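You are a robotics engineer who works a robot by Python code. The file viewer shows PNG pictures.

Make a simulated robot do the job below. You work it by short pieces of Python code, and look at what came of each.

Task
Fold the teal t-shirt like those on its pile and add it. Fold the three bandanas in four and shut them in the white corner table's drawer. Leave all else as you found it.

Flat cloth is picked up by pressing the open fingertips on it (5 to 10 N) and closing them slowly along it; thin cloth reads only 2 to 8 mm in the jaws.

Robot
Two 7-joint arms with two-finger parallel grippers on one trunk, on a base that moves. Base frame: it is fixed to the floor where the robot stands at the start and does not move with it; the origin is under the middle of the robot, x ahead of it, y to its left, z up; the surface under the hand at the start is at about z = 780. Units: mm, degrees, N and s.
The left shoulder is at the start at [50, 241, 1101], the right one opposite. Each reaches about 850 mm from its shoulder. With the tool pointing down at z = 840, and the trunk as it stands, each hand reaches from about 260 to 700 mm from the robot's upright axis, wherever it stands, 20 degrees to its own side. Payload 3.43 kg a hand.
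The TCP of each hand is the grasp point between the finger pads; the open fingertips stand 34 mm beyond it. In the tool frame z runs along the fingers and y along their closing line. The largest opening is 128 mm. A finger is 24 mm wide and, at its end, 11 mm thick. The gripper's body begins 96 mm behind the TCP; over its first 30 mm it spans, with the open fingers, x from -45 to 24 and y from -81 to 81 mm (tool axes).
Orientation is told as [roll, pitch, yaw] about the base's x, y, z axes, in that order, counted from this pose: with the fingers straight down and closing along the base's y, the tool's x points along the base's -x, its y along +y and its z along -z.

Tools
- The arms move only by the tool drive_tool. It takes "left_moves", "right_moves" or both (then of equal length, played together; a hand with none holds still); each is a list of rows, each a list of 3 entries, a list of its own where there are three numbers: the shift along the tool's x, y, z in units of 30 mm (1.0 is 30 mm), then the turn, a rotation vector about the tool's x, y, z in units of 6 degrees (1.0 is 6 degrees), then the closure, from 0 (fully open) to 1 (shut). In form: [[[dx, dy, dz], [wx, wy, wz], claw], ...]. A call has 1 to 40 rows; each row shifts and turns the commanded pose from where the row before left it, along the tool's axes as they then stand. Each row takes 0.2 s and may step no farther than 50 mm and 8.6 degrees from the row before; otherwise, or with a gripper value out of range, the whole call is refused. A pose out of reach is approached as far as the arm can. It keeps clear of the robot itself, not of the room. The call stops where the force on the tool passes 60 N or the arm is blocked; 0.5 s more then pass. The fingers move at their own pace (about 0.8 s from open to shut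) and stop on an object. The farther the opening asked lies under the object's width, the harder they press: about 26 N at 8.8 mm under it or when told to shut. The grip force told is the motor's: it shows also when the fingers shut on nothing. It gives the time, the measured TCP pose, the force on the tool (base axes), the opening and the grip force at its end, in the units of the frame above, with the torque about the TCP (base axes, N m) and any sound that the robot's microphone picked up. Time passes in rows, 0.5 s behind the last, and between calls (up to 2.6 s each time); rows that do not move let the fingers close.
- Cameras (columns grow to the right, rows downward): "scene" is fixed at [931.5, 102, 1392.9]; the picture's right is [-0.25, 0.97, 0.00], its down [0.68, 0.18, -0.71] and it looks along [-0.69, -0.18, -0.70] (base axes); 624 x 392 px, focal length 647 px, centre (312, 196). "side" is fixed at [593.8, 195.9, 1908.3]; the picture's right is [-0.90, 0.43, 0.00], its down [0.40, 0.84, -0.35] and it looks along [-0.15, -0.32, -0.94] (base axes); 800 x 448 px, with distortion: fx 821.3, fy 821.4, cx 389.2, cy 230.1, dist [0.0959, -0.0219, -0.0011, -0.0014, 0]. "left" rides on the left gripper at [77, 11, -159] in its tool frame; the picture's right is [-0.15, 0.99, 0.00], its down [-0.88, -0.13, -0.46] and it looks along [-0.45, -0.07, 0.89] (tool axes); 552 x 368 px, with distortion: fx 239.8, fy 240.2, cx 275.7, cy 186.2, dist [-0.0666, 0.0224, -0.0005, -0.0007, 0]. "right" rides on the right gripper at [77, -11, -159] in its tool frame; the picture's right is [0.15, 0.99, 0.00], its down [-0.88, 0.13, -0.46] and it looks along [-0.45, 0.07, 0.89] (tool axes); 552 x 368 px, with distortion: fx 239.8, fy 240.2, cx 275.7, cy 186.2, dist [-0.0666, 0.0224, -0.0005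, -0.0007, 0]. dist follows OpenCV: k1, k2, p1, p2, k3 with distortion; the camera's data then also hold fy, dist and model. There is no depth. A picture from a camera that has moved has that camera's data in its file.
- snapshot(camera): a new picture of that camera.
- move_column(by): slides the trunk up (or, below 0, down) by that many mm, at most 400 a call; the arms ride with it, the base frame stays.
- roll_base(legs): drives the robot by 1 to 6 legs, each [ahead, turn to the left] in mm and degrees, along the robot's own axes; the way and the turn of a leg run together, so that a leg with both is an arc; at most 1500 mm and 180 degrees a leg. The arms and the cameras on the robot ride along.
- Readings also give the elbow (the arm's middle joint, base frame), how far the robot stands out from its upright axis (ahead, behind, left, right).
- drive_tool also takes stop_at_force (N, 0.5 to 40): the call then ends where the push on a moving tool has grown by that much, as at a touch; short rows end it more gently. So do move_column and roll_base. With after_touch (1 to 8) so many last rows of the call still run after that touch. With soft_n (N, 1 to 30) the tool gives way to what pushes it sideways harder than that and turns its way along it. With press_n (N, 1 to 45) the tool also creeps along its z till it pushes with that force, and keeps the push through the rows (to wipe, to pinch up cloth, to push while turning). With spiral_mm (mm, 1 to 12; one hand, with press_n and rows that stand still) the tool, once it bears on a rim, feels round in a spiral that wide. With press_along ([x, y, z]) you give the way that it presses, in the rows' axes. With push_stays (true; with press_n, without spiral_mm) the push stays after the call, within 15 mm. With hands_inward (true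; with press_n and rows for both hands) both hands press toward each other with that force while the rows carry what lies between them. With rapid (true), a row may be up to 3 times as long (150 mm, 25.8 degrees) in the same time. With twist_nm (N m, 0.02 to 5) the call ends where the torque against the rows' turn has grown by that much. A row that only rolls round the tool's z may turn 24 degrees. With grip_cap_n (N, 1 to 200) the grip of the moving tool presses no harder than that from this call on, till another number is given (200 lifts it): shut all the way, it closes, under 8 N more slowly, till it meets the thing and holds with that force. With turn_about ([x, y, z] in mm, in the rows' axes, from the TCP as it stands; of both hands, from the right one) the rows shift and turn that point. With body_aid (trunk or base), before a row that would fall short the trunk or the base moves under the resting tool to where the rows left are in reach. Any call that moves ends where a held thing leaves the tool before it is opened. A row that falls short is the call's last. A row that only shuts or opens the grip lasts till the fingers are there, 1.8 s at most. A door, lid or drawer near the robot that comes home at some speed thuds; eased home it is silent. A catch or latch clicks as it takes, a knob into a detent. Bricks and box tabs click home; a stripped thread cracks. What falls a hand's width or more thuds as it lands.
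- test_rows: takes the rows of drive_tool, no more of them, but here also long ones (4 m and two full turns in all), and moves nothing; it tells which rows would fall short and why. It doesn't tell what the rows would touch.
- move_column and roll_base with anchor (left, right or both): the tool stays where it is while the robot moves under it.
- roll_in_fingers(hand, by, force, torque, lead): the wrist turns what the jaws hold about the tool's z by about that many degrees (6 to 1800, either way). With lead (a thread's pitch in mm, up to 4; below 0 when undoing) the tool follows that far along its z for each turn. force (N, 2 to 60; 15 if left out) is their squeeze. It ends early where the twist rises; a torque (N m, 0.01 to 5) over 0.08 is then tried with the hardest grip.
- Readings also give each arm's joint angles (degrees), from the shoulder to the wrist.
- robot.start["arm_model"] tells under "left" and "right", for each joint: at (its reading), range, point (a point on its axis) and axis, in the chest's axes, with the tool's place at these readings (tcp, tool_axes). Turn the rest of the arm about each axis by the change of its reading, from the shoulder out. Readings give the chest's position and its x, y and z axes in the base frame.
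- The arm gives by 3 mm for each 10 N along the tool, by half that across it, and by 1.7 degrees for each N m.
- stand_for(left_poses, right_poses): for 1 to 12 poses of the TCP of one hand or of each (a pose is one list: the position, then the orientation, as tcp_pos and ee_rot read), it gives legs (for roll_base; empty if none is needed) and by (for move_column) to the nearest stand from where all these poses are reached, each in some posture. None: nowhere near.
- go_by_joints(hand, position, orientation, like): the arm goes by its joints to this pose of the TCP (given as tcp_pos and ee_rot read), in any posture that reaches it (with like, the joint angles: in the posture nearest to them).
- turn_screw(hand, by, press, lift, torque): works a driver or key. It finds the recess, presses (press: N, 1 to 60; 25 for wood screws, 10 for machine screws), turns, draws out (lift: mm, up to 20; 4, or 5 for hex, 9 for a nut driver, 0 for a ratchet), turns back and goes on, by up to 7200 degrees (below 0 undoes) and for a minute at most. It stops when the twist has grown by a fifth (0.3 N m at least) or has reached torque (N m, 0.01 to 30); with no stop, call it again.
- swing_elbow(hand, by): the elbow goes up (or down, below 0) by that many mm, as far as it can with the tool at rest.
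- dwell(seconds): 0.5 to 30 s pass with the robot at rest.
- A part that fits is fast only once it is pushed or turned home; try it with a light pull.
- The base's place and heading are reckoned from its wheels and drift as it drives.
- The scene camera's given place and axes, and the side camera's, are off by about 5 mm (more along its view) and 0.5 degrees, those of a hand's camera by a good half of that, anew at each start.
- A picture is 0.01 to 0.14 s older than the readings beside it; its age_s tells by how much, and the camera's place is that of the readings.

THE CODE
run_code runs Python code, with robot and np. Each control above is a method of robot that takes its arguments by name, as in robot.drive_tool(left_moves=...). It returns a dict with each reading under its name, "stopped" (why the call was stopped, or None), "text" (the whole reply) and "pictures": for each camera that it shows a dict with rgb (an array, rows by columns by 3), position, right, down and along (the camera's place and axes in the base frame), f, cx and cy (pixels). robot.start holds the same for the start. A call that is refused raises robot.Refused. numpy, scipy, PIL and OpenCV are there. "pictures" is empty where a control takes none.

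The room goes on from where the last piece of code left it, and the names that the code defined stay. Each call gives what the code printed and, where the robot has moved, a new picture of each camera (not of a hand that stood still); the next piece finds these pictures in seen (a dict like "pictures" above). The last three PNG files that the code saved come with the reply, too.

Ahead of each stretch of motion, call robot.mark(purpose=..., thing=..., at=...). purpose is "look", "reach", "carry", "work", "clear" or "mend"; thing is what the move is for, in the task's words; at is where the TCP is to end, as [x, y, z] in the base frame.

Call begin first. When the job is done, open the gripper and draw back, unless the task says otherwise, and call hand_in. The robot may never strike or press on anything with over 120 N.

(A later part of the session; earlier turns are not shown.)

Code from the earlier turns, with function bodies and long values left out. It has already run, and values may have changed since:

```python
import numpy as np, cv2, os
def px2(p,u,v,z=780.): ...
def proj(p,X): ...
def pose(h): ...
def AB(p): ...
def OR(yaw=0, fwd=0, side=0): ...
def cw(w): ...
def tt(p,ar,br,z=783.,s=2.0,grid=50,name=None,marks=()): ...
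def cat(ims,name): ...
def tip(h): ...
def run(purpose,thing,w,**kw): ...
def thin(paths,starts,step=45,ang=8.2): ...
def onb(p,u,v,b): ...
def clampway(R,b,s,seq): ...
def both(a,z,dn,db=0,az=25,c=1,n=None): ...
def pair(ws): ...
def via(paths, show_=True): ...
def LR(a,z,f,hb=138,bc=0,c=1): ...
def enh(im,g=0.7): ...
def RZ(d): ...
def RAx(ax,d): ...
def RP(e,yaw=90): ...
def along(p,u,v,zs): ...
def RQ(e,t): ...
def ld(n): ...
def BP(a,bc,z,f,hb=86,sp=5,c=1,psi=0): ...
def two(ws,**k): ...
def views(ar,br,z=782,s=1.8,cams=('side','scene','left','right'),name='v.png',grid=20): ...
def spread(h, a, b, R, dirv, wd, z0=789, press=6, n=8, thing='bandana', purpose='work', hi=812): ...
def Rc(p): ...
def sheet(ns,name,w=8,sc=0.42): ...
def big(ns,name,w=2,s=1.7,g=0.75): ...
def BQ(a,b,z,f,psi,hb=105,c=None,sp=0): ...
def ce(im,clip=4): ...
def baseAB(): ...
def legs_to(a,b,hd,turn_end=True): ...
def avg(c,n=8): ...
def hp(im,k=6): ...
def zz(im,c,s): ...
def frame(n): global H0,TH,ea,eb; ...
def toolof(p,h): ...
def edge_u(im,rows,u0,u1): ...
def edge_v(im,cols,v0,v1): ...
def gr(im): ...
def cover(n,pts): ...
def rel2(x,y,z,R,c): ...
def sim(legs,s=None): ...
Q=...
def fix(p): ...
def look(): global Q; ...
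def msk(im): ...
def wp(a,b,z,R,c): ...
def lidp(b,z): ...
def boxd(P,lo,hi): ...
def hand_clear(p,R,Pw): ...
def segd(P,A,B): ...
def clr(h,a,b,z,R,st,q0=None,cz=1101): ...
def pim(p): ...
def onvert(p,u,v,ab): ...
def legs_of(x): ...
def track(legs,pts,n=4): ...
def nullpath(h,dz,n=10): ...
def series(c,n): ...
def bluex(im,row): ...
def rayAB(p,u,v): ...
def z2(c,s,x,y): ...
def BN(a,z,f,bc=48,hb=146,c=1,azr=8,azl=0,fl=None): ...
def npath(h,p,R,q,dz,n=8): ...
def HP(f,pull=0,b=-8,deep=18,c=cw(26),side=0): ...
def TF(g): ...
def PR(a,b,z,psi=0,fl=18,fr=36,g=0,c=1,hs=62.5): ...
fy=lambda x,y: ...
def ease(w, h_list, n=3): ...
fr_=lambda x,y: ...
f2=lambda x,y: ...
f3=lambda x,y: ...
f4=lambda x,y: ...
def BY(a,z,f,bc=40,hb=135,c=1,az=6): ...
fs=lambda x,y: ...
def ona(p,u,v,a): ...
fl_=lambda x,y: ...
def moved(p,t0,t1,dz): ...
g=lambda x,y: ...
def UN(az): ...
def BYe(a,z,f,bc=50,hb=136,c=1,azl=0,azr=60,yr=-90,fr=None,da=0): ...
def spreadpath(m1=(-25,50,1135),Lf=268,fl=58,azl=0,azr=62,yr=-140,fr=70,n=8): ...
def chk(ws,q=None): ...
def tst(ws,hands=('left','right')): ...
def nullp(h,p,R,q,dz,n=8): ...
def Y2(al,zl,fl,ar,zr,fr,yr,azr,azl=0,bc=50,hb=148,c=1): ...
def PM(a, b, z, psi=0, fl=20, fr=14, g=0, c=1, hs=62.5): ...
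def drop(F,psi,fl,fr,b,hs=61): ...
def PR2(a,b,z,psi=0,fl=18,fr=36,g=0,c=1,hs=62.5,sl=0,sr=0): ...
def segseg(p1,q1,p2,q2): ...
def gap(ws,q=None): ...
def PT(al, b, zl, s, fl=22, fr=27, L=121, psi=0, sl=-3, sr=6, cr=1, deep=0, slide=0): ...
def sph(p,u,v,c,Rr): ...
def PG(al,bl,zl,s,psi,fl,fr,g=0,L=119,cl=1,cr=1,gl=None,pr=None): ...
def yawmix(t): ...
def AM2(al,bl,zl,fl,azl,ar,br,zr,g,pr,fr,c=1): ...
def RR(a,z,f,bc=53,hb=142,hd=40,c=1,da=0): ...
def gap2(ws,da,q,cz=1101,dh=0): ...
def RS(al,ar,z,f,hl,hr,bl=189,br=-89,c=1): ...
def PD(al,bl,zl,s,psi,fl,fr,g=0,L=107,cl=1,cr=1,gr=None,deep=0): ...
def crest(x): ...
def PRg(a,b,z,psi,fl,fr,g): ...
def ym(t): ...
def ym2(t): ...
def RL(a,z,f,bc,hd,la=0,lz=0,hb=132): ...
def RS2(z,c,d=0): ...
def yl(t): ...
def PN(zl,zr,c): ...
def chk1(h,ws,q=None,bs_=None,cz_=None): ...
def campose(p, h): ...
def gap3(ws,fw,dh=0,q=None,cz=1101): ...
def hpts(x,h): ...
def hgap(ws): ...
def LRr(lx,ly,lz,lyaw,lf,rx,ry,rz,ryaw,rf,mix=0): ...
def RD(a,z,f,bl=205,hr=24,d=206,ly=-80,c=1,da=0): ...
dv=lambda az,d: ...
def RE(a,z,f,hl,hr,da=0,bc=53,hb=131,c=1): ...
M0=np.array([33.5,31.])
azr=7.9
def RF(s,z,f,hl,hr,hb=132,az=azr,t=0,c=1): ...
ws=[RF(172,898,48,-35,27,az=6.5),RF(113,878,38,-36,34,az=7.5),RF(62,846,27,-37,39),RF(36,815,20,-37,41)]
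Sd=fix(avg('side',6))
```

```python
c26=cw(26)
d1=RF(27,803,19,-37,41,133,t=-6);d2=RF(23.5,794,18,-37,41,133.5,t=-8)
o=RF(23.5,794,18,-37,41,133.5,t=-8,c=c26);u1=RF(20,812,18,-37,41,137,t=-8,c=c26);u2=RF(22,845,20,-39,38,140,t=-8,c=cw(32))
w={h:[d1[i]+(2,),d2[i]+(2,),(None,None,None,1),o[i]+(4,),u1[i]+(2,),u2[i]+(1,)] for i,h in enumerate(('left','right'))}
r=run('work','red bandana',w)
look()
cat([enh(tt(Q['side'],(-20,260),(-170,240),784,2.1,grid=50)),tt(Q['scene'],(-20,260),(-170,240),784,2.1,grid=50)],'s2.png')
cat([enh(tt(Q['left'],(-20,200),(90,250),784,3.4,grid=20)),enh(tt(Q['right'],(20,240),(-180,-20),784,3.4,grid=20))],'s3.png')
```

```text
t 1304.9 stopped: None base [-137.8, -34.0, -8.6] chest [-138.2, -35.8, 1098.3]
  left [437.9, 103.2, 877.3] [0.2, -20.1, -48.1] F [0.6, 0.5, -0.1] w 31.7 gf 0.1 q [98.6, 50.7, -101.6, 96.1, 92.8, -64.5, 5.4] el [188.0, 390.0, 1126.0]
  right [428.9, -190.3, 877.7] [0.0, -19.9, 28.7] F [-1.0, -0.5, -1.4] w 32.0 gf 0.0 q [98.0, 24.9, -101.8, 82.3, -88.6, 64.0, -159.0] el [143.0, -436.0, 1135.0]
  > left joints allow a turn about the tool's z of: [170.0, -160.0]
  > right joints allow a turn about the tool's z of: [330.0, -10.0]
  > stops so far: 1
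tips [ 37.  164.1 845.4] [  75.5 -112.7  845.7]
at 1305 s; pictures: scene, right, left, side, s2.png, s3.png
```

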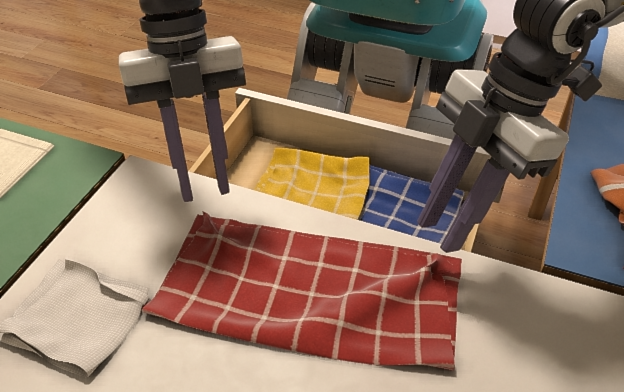

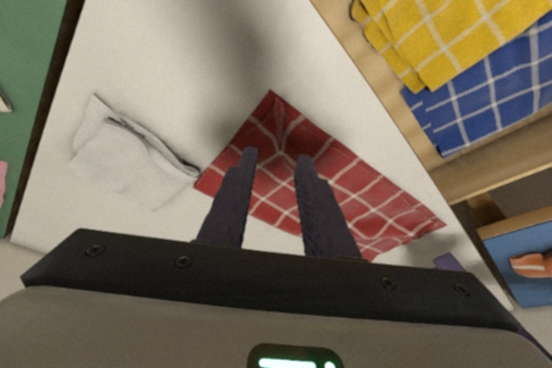

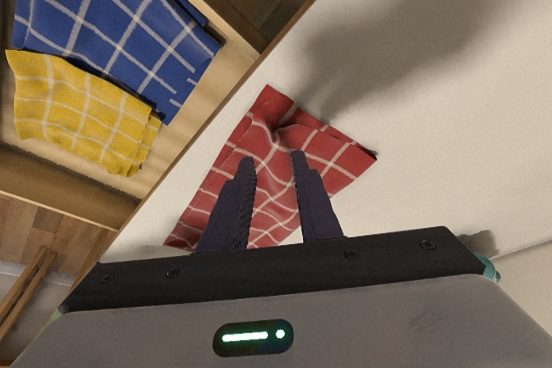

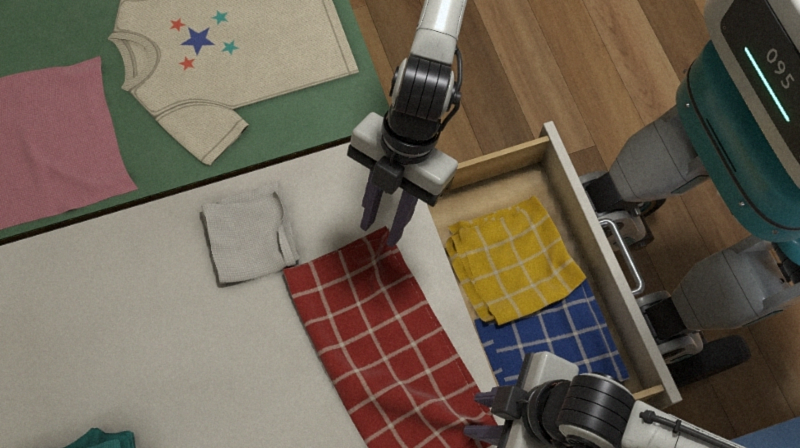

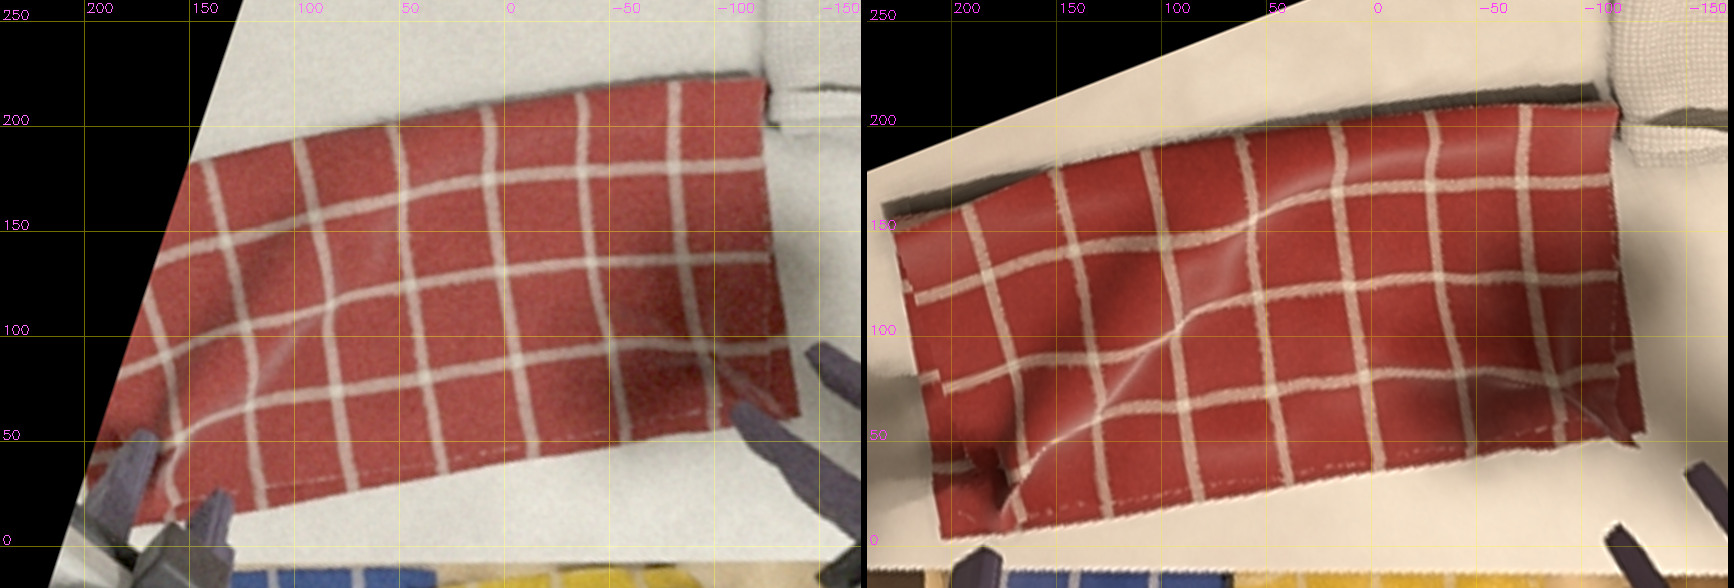

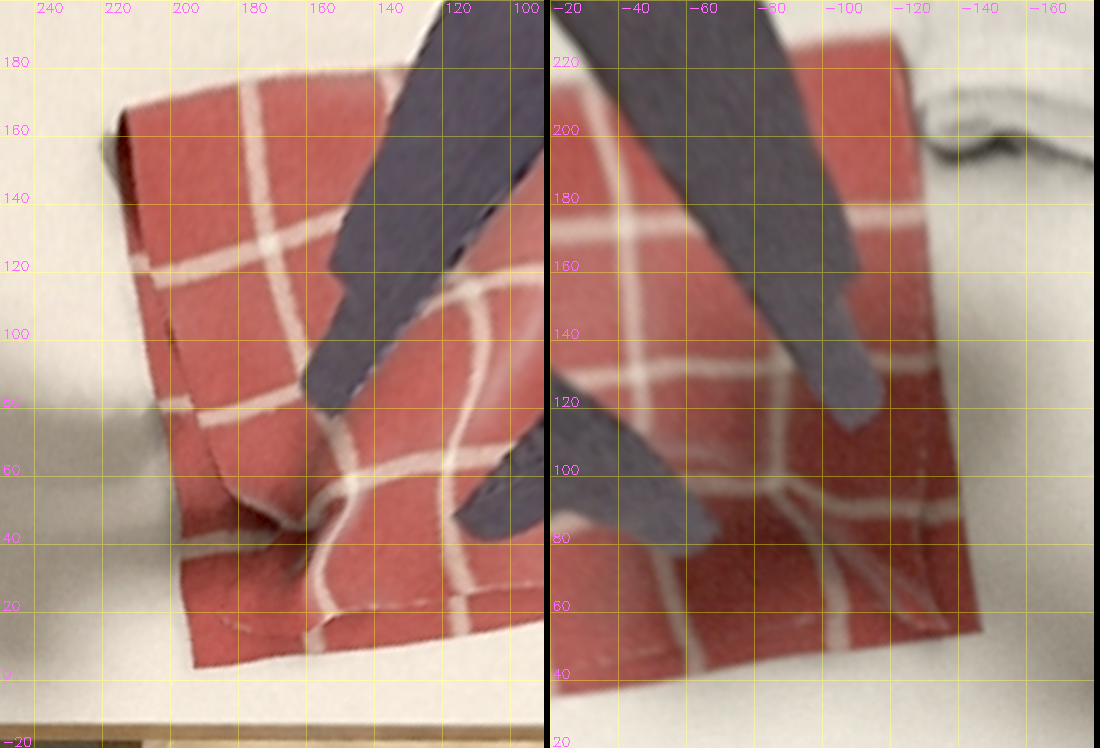

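```python
import __main__
c75=cw(75);azm=8
Rfar=RZ(azm)@OR(-180,18);Rnear=RZ(azm)@OR(0,54)
C0m=np.array([29.,22.5]);um,vm=UN(azm)
def PMid(sl,zl,sr,zr,c,t=0): return wp(*(C0m+sl*um+t*vm),zl,Rfar,c),wp(*(C0m+sr*um+t*vm),zr,Rnear,c)
def Ly(t): return RZ(-39+47*t)@OR(-180*t,20-2*t)
def Ry(t): return RZ(38-30*t)@OR(0,20+34*t)
ws=[(wp(95,168,868,Ly(0.28),cw(44)),wp(58,-98,858,Ry(0.28),cw(44))),(wp(150,135,872,Ly(0.58),cw(58)),wp(40,-58,858,Ry(0.6),cw(58))),(wp(178,80,855,Ly(0.86),cw(70)),wp(36,-8,842,Ry(0.88),cw(70))),PMid(149,818,18,818,c75)]
fin=PMid(152,780,27,787.5,c75)
chk(ws+[fin]);gap(ws+[fin]);print(tst(ws+[fin]))
w=two(ws,step=40);hgap(list(zip(w['left'],w['right']))+[fin])
```

```text
l [ 95. 168. 868.] e0 [ 100   42 -101   82   93  -68  -37] | r [ 58. -98. 858.] e0 [  98   30 -102   98 -105   59 -134] |
 l [150. 135. 872.] e0 [  99   27 -101   64   92  -70  -79] | r [ 40. -58. 858.] e0 [  94   25 -100  109 -129   66 -104] |
 l [178.  80. 855.] e0 [  96   12 -102   48   91  -71 -117] | r [ 36.  -8. 842.] e0 [  87   12 -103  106 -147   78  -85] |
 l [177.  43. 818.] e0 [  93    4 -104   41   89  -70 -134] | r [ 47.  25. 818.] e0 [  83    3 -105   97 -154   80  -79] |
 l [180.  44. 780.] e0 [  89    2 -105   37   88  -67 -135] | r [ 56.  26. 788.] e0 [  80    2 -108   92 -157   77  -78] |
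[ 95. 168. 868.] forearm gap 379 wrist gap 379
[150. 135. 872.] forearm gap 336 wrist gap 336
[178.  80. 855.] forearm gap 263 wrist gap 305
[177.  43. 818.] forearm gap 207 wrist gap 283
[180.  44. 780.] forearm gap 201 wrist gap 275
every row is in reach
hand gap [155, 155, 156, 158, 160, 157, 153, 150, 148, 146, 141, 136, 130, 127, 125, 125, 119, 111, 105, 96]
at 1305 s; pictures: scene, side
```

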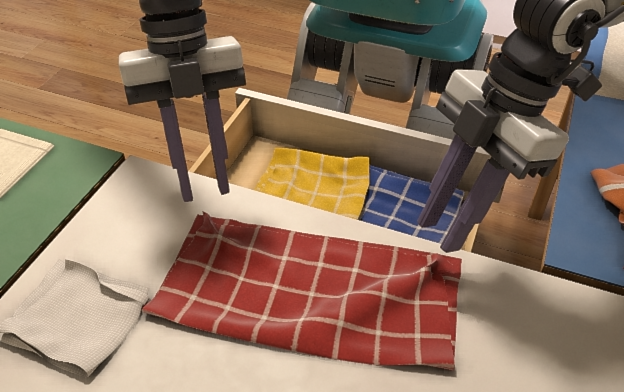

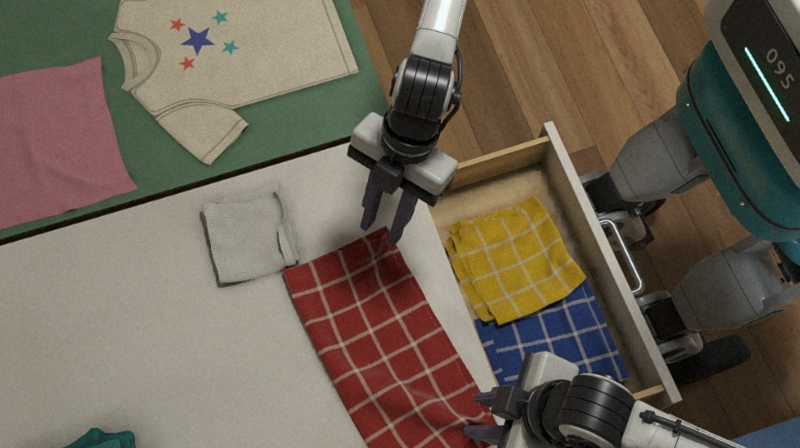

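```python
ws[-1]=PMid(150,806,22,810,c75)
r=run('reach','red bandana',two(ws,step=40))
look()
mk=[tuple(C0m+152*um),tuple(C0m+27*um)]
cat([enh(tt(Q['left'],(90,230),(-60,150),785,2.8,grid=20,marks=mk)),enh(tt(Q['right'],(-10,130),(-80,130),785,2.8,grid=20,marks=mk))],'s4.png')
cat([enh(tt(Q['side'],(-20,260),(-170,240),784,2.1,grid=50,marks=mk)),tt(Q['scene'],(-20,260),(-170,240),784,2.1,grid=50,marks=mk)],'s1.png')
```

```text
t 1309.1 stopped: None base [-137.8, -34.0, -8.6] chest [-138.1, -35.8, 1100.6]
  left [553.7, -47.1, 837.6] [0.1, 17.9, 178.4] F [0.5, -0.5, 0.2] w 74.6 gf 0.0 q [90.1, 3.5, -101.6, 39.8, 86.3, -69.7, -134.3] el [254.0, 149.0, 1097.0]
  right [410.2, -43.4, 828.8] [0.1, -54.0, -1.8] F [-0.7, -1.0, 0.2] w 74.9 gf 0.0 q [85.7, 1.8, -110.0, 95.0, -152.4, 77.3, -74.7] el [183.0, -318.0, 1070.0]
  > left joints allow a turn about the tool's z of: [30.0, -300.0]
  > right joints allow a turn about the tool's z of: [260.0, -120.0]
  > stops so far: 1
tips [176.7  43.  805.2] [ 51.4  25.8 808.8]
at 1309 s; pictures: scene, right, left, side, s4.png, s1.png
```

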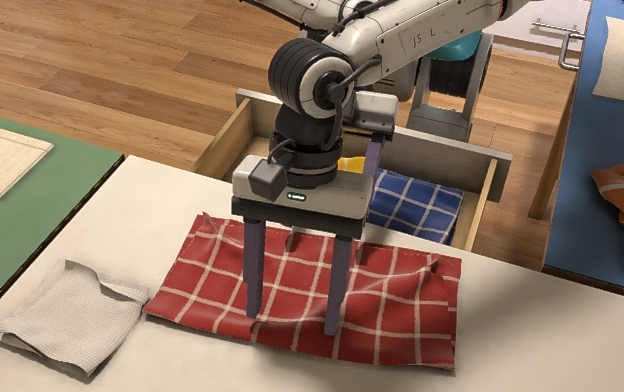

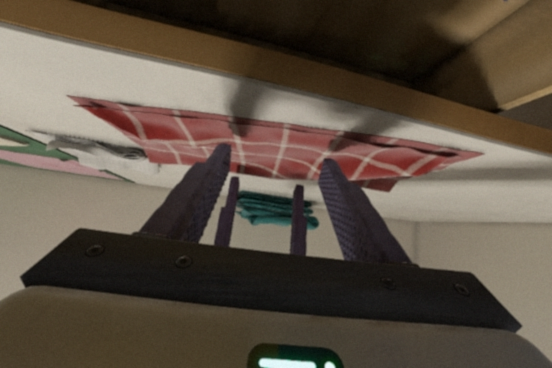

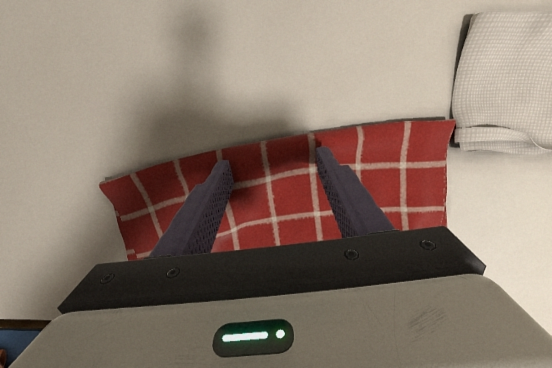

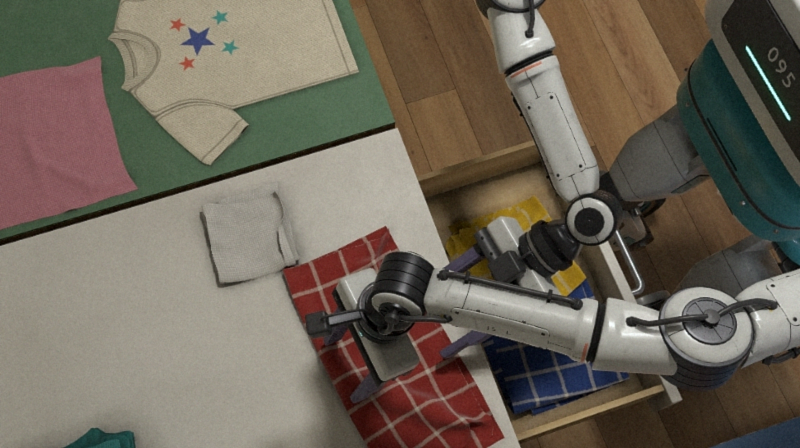

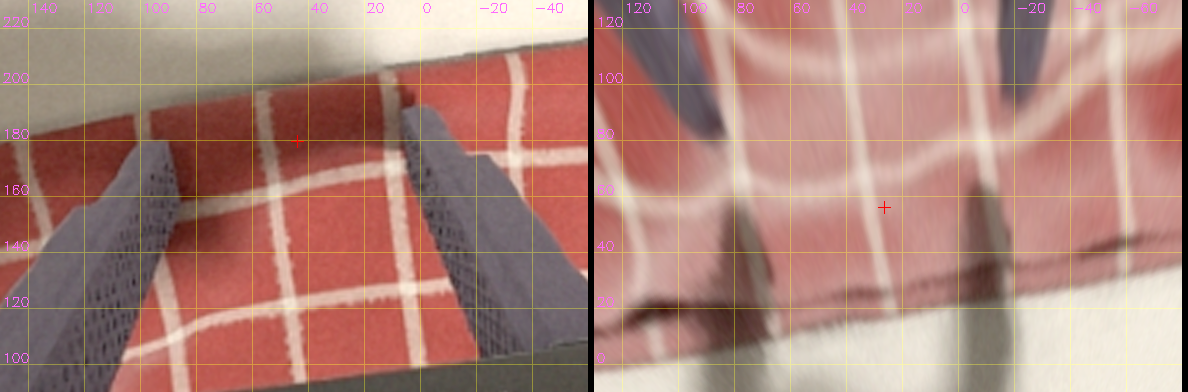

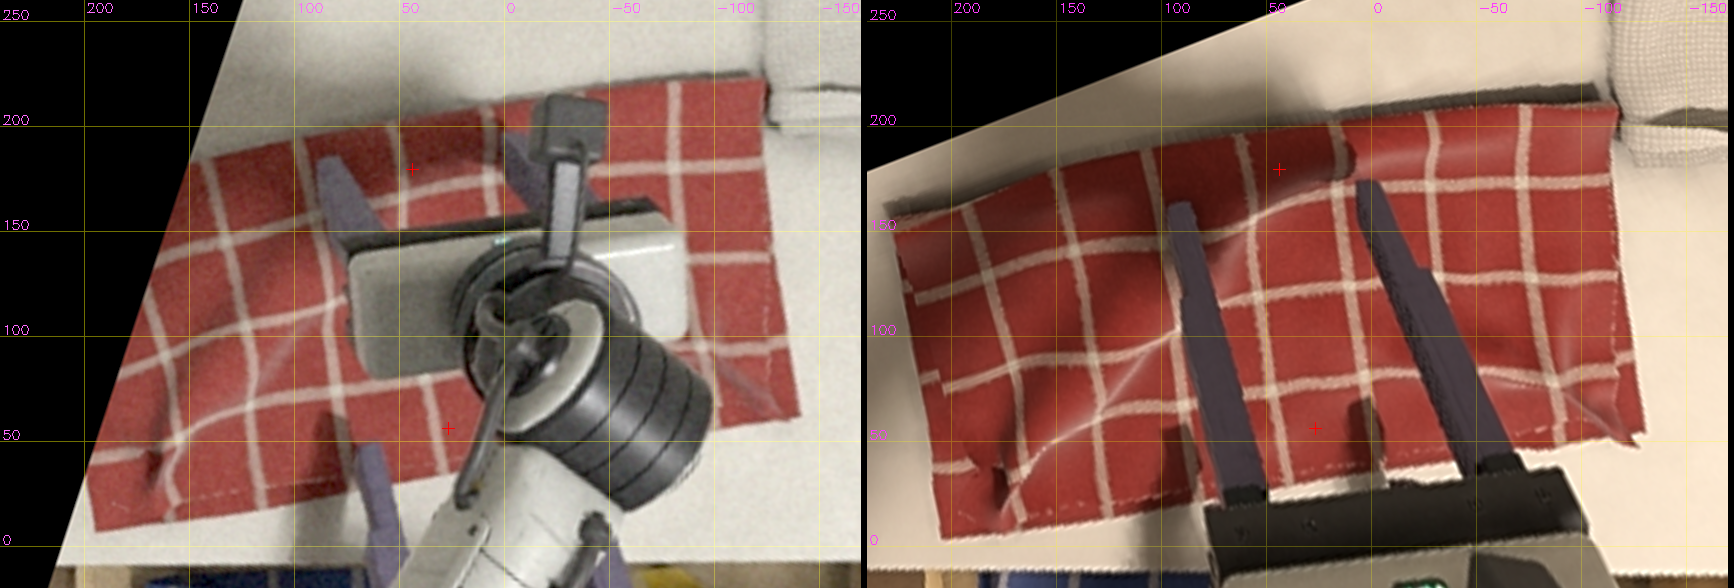

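```python
A4_=avg('left',5);B4_=avg('right',6)
cat([enh(tt(A4_,(90,250),(-150,250),786,3.5,grid=20))],'s2.png')
for h,p in(('left',A4_),('right',B4_)):
    P_,R_=pose(h)
    print(h,proj(p,[P_+R_@np.array([12,s*37.4,34]) for s in(1,-1)]).round(1))
cat([zz(A4_['rgb'],(200,120,350,200),6),zz(B4_['rgb'],(200,110,350,190),6)],'s3.png')
print(AB(px2(B4_,66,96,782)).round(),AB(px2(B4_,484,153,782)).round(),AB(px2(B4_,287,124,782)).round())
```

```text
left noise 3.8586229501794507
right noise 2.84789586802406
left [[318.1 145.2]
 [231.3 157.4]]
right [[320.7 157.5]
 [233.5 145.1]]
[  53. -146.  782.] [ -3. 191. 782.] [ 25.  26. 782.]
at 1309 s; pictures: s2.png, s3.png
```

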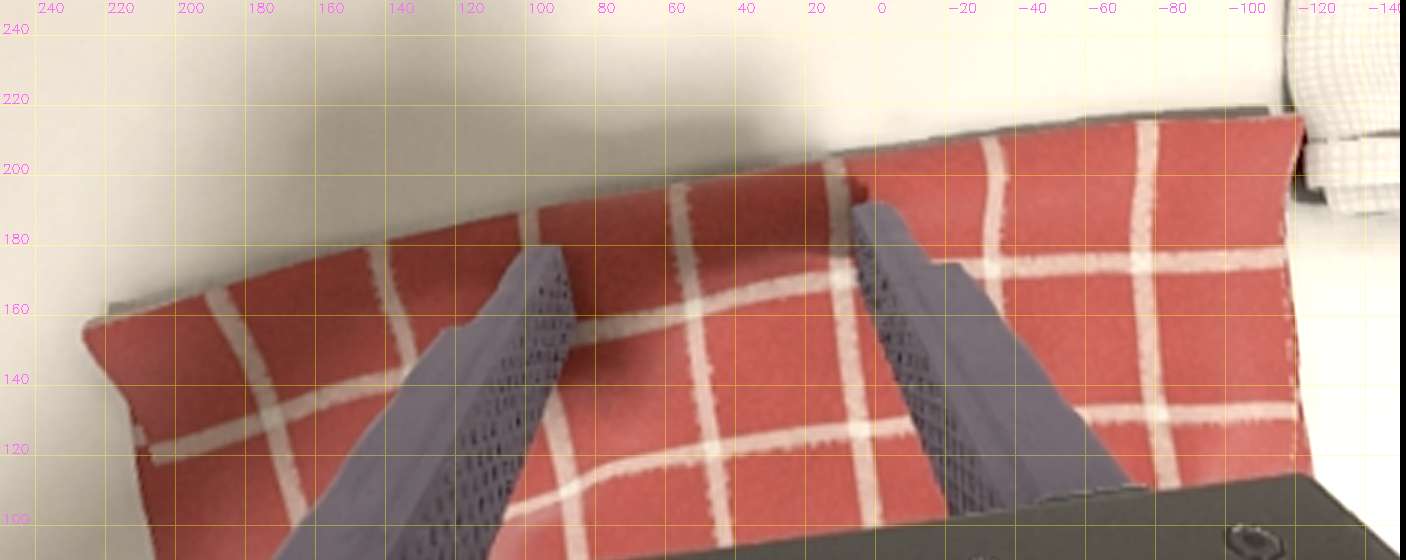

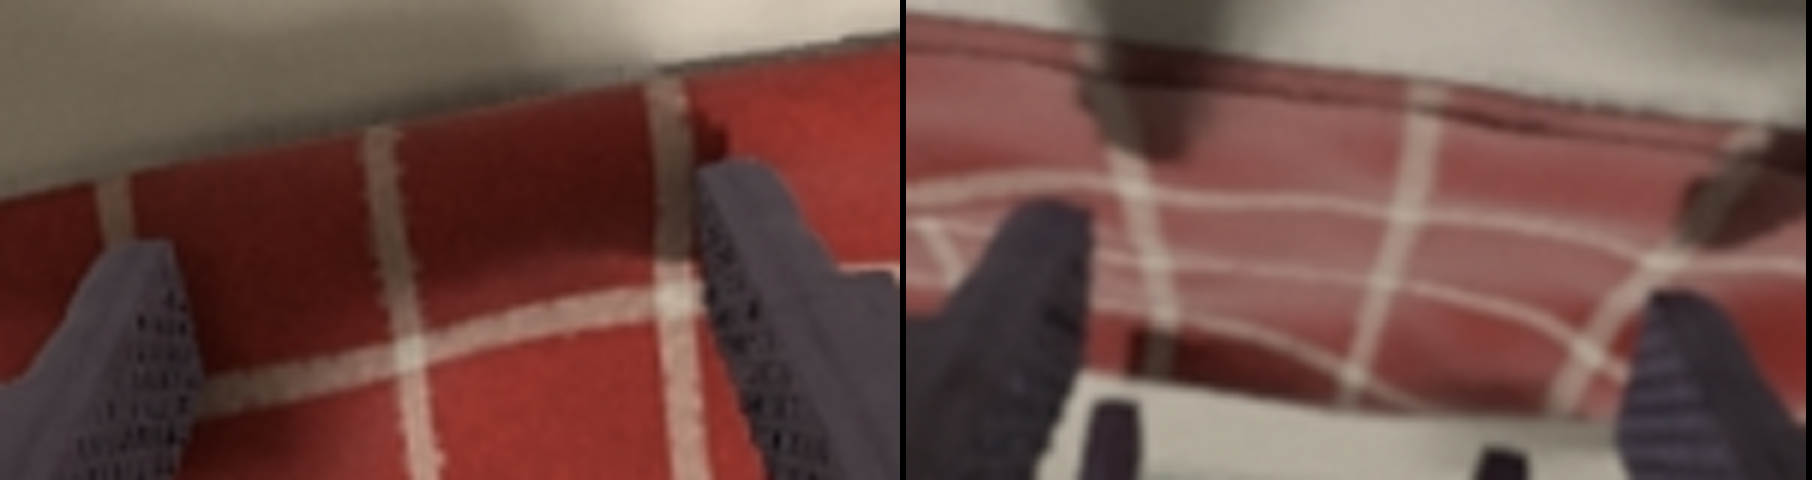

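```python
azm=9.6;Rfar=RZ(azm)@OR(-180,18);Rnear=RZ(azm)@OR(0,54);C0m=np.array([25.5,22.5]);um,vm=UN(azm)
a1=PMid(154,792,27.5,798,c75);a2=PMid(154.5,784,28,791.5,c75);a3=PMid(154.5,780,28,787.8,c75)
w={h:[a1[i]+(1,),a2[i]+(1,),a3[i]+(2,),(None,None,None,3)] for i,h in enumerate(('left','right'))}
r=run('work','red bandana',w)
```

```text
t 1310.7 stopped: None base [-137.8, -34.0, -8.6] chest [-139.1, -35.8, 1100.1]
  left [555.5, -42.9, 817.2] [0.0, 18.2, -179.6] F [-1.1, -0.6, 5.2] w 74.6 gf 0.0 q [88.8, 2.6, -104.7, 38.1, 87.5, -67.3, -132.6] el [253.0, 145.0, 1089.0]
  right [412.6, -43.1, 811.0] [-0.1, -54.5, 0.5] F [-0.6, -1.2, 6.1] w 74.9 gf 0.2 q [84.1, 2.1, -112.0, 93.8, -155.2, 74.2, -74.5] el [182.0, -320.0, 1061.0]
  > left joints allow a turn about the tool's z of: [40.0, -300.0]
  > right joints allow a turn about the tool's z of: [260.0, -110.0]
  > stops so far: 1
tips [177.9  47.9 784.9] [ 53.8  27.5 791.3]
at 1311 s; pictures: scene, right, left, side
```

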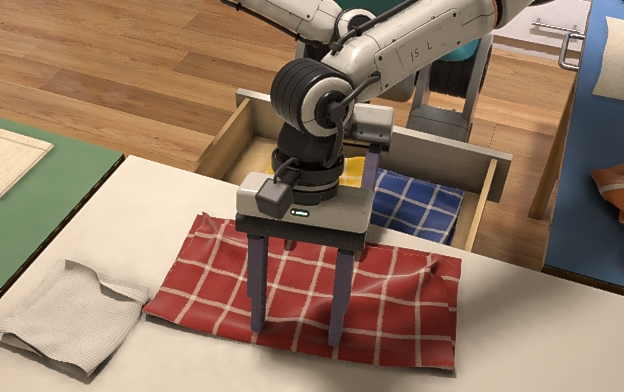

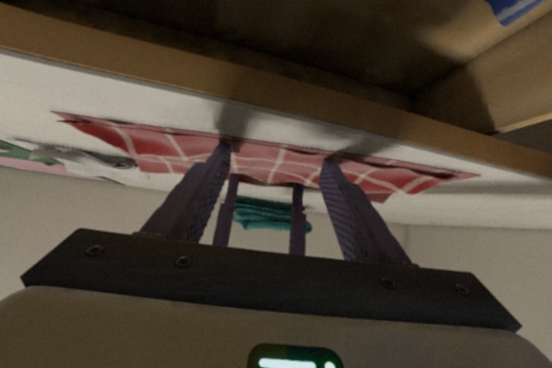

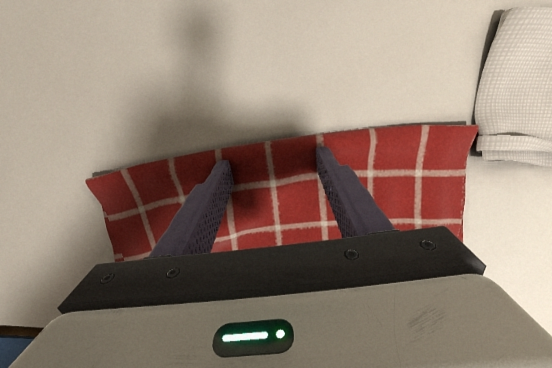

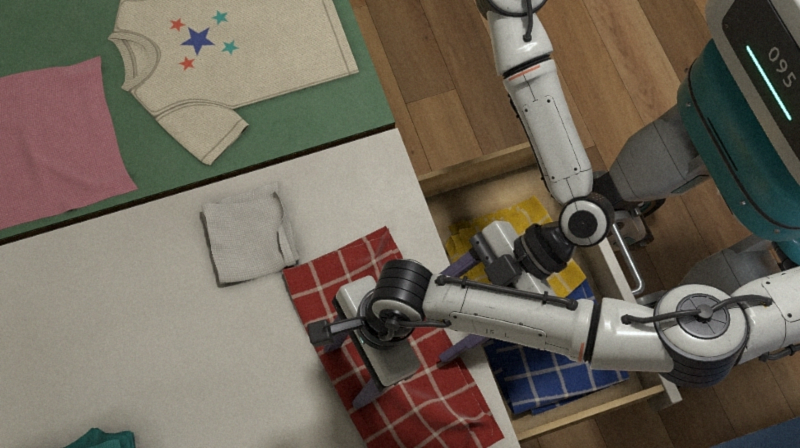

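```python
b1=PMid(154.5,778.4,28,786.8,c75);b2=PMid(154.5,778.8,28,787.2,1)
w={h:[b1[i]+(2,),b2[i]+(17,),(None,None,1,3)] for i,h in enumerate(('left','right'))}
r=run('work','red bandana',w)
look()
cat([enh(tt(Q['side'],(-20,260),(-170,240),784,2.1,grid=50)),tt(Q['scene'],(-20,260),(-170,240),784,2.1,grid=50)],'s4.png')
cat([hp(enh(zz(Q['left']['rgb'],(130,90,430,270),3)),1.3),hp(enh(zz(Q['right']['rgb'],(130,80,430,260),3)),1.3)],'s1.png')
```

```text
t 1320.9 stopped: None base [-137.8, -34.0, -8.6] chest [-140.2, -35.7, 1100.1]
  left [556.4, -43.0, 817.1] [0.3, 18.3, -179.4] F [-0.2, 1.7, 15.6] w 5.8 gf 3.4 q [88.4, 2.4, -104.0, 37.2, 87.2, -67.2, -133.1] el [253.0, 143.0, 1087.0]
  right [412.0, -42.6, 810.8] [0.2, -54.6, 0.3] F [0.5, 0.6, 12.4] w 3.5 gf 26.0 q [84.0, 2.2, -112.1, 93.8, -155.5, 73.9, -74.4] el [182.0, -320.0, 1060.0]
  > left joints allow a turn about the tool's z of: [40.0, -300.0]
  > right joints allow a turn about the tool's z of: [260.0, -110.0]
  > stops so far: 1
tips [178.9  47.8 784.8] [ 53.1  28.  791.1]
at 1321 s; pictures: scene, right, left, side, s4.png, s1.png
```

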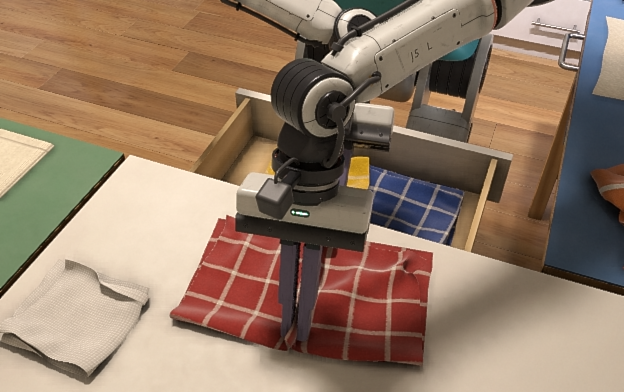

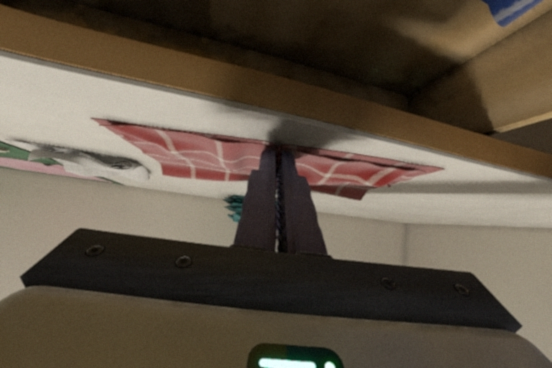

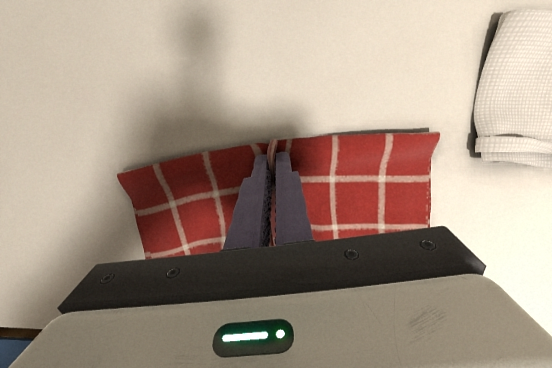

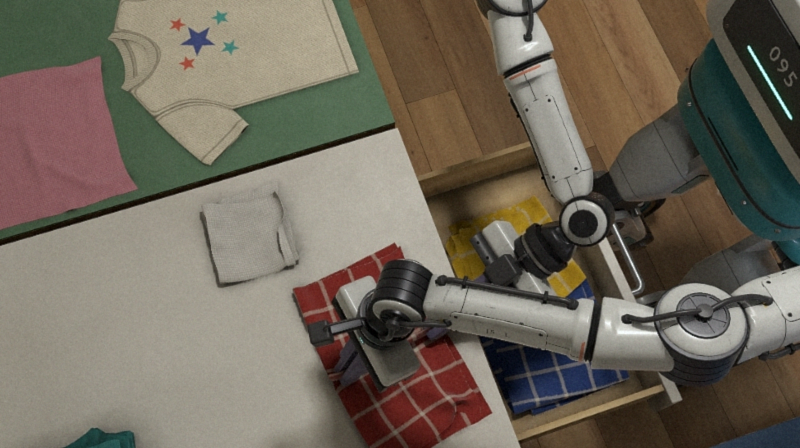

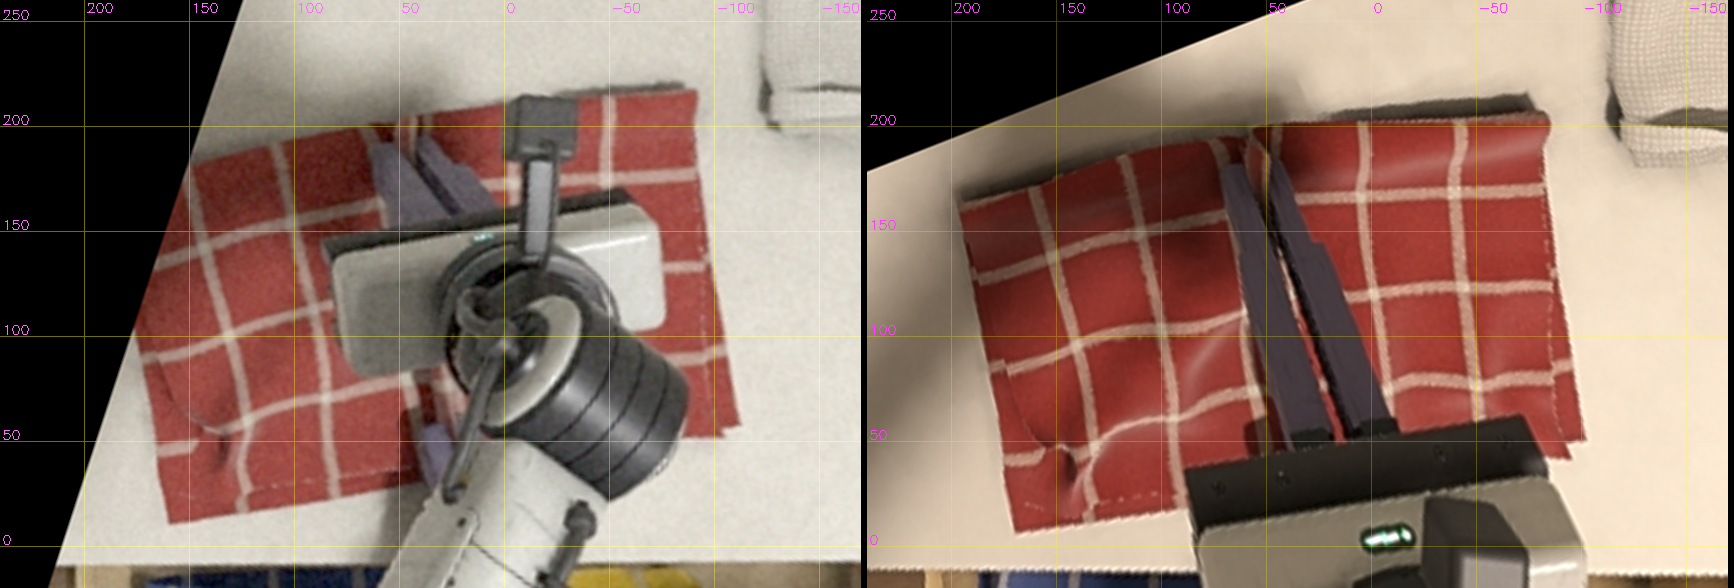

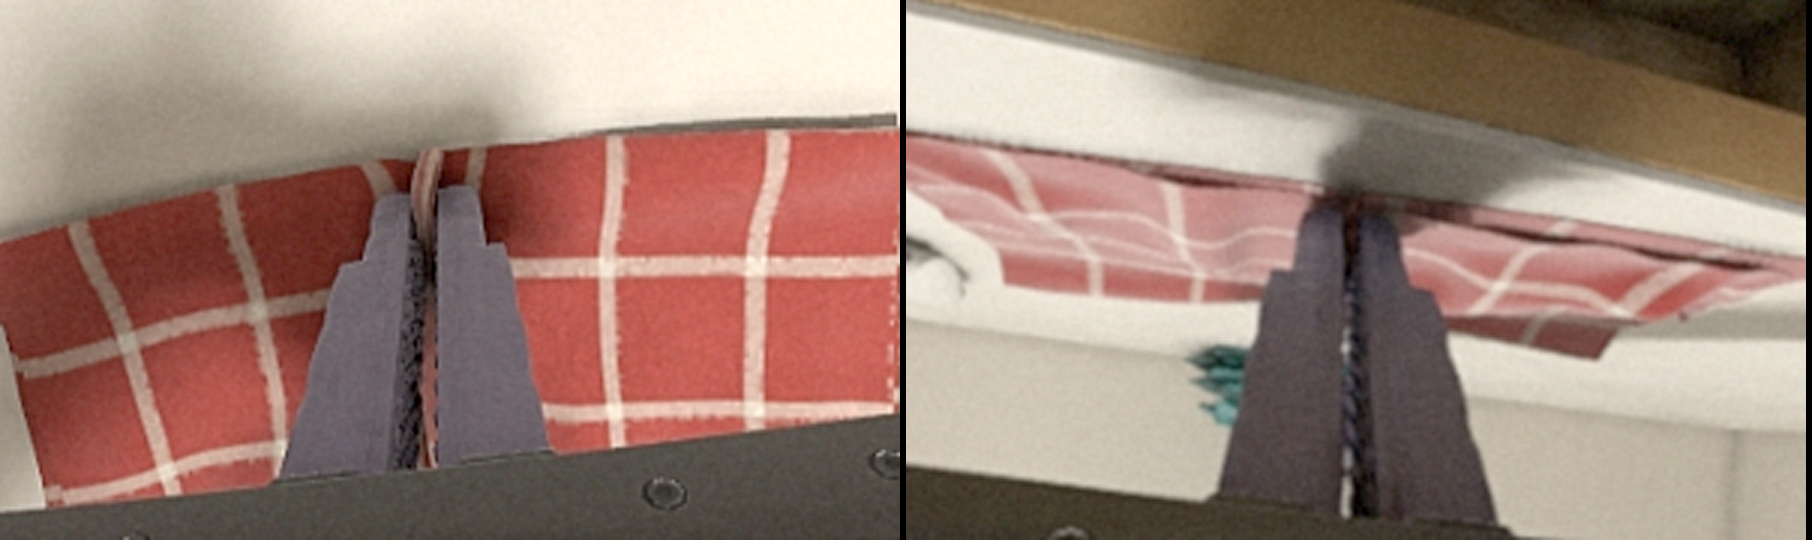

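```python
def off(x,dl,dr): return (x[0][0]+[0,0,dl],)+tuple(x[0][1:]),(x[1][0]+[0,0,dr],)+tuple(x[1][1:])
def PRz(a,b,z,psi,fl,fr,g,hs=63,dz=0,c=1):
    l,r_=PR(a,b,z,psi,fl,fr,g,c=c,hs=hs);return l,(r_[0]+[0,0,dz],r_[1],r_[2])
e1=off((wp(*tip('left')[:2],786,pose('left')[1],1),wp(*tip('right')[:2],792,pose('right')[1],1)),11,7.4)
ws=[off(x,11,7.4) for x in[PRz(116,38,812,9,19,53,0,63.5,6),PRz(114,38,870,9,21,52,0,63.2,4),PRz(108,36,948,10,24,50,0,63,2)]]
gap(ws)
st_={h:(e1[i][0],e1[i][1],1) for i,h in enumerate(('left','right'))}
w={h:[e1[i]+(2,),(None,None,1,3),ws[0][i]+(3,),ws[1][i]+(3,),ws[2][i]+(4,)] for i,h in enumerate(('left','right'))}
r=run('work','red bandana',w)
look()
cat([enh(zz(Q['scene']['rgb'],(190,110,430,350),3.4)),enh(zz(Q['right']['rgb'],(150,0,400,220),3.4))],'s2.png')
```

```text
[179.  48. 823.] forearm gap 199 wrist gap 270
[176.  48. 881.] forearm gap 190 wrist gap 257
[170.  47. 959.] forearm gap 177 wrist gap 235
t 1324.5 stopped: None base [-137.8, -34.0, -8.6] chest [-137.9, -35.9, 1100.4]
  left [545.6, -42.6, 979.9] [-0.4, 23.5, -179.6] F [0.6, -0.2, -0.8] w 2.6 gf 25.7 q [105.1, 8.0, -101.2, 51.4, 88.6, -78.1, -127.3] el [247.1, 175.0, 1178.0]
  right [408.7, -44.6, 972.5] [-0.6, -49.1, 1.1] F [-1.0, 0.0, -0.4] w 3.2 gf 26.2 q [101.3, 6.1, -96.4, 99.0, -129.2, 80.3, -90.0] el [176.0, -339.0, 1159.0]
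  > left joints allow a turn about the tool's z of: [40.0, -300.0]
  > right joints allow a turn about the tool's z of: [290.0, -100.0]
  > stops so far: 1
tips [171.   47.3 948.7] [ 48.2  25.  950.2]
at 1325 s; pictures: scene, right, left, side, s2.png
```

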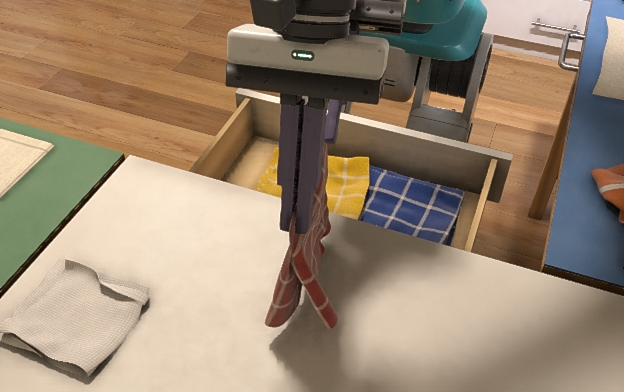

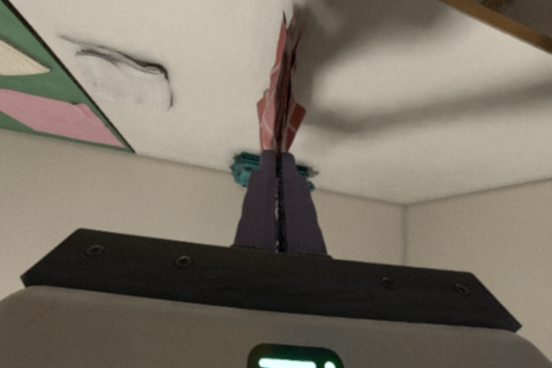

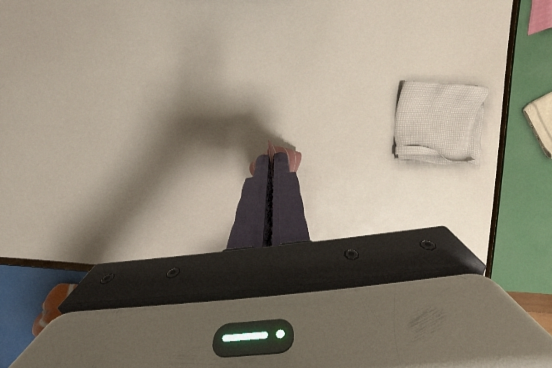

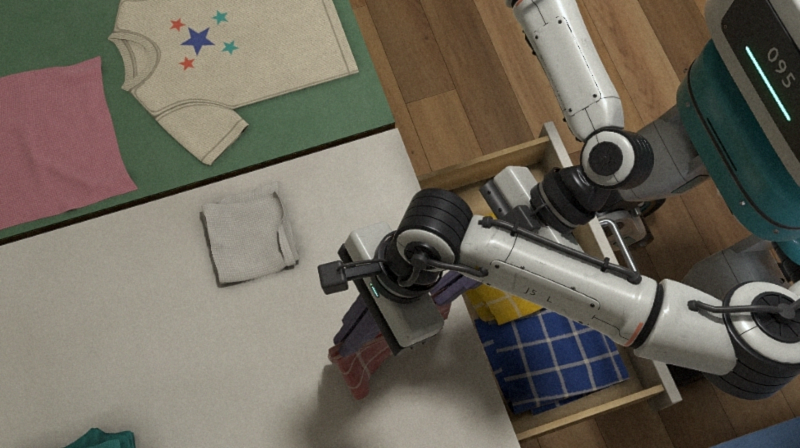

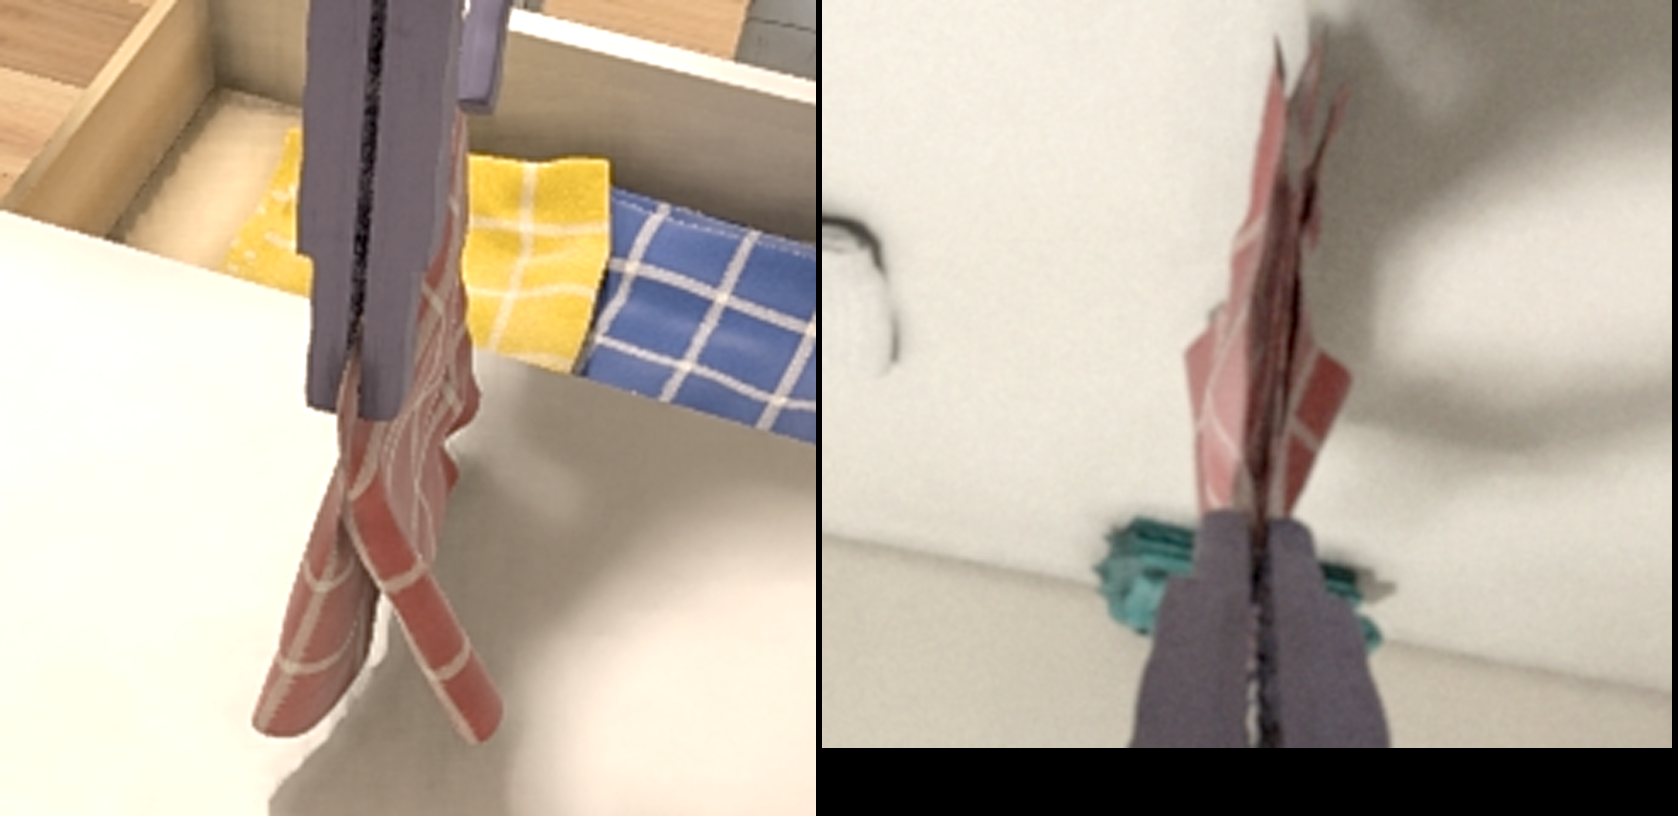

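```python
hs=62.3;bq=-62
ws=[PRz(58,0,962,40,24,47,12,hs,1),PRz(-8,-43,960,66,24,45,24,hs),PRz(-62,bq,935,79,24,45,30,hs),PRz(-68,bq,872,88,24,45,31,hs)]
rest=[PRz(-44,bq,852,90,24,45,35,hs),PRz(-38,bq,828,90,24,45,36,hs),PRz(-76,bq,803,90,24,45,33,hs),PRz(-130,bq,764,90,24,44,25,hs),PRz(-167,bq,727,90,24,43,19,hs),PRz(-179,bq,709,90,24,42,17,hs)]
print(tst(ws+rest));gap(ws+rest)
r=run('carry','red bandana',two(ws,step=24))
look()
cat([enh(zz(Q['scene']['rgb'],(190,40,470,280),3.2)),enh(zz(Q['side']['rgb'],(400,130,660,400),3))],'s3.png')
```

```text
every row is in reach
[106.  40. 962.] forearm gap 215 wrist gap 215
[ 17.  14. 960.] forearm gap 207 wrist gap 207
[-50.  -1. 935.] forearm gap 210 wrist gap 210
[-66.   0. 872.] forearm gap 212 wrist gap 212
[-44.   0. 852.] forearm gap 213 wrist gap 213
[-38.   0. 828.] forearm gap 213 wrist gap 213
[-76.   0. 803.] forearm gap 213 wrist gap 213
[-130.    0.  764.] forearm gap 209 wrist gap 209
[-167.    0.  727.] forearm gap 205 wrist gap 205
[-179.    0.  709.] forearm gap 201 wrist gap 201
t 1330.1 stopped: None base [-137.8, -34.1, -8.7] chest [-138.2, -35.9, 1100.1]
  left [298.6, -61.2, 897.4] [33.6, 21.3, -88.0] F [0.0, -0.1, -0.7] w 2.6 gf 26.2 q [107.3, 0.6, -108.3, 105.4, 78.0, -99.1, 16.4] el [239.0, 135.9, 1186.0]
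  right [276.0, -193.6, 891.2] [-40.8, -38.5, 106.5] F [-1.7, 1.4, 0.8] w 3.2 gf 25.7 q [122.5, 54.5, -143.7, 129.1, -134.1, 6.6, -173.7] el [7.0, -549.0, 1189.0]
  > left joints allow a turn about the tool's z of: [190.0, -160.0]
  > right joints allow a turn about the tool's z of: [360.0, -20.0]
  > stops so far: 1
tips [-66.7   0.3 871. ] [ -71.  -123.7  871.1]
at 1330 s; pictures: scene, right, left, side, s3.png
```

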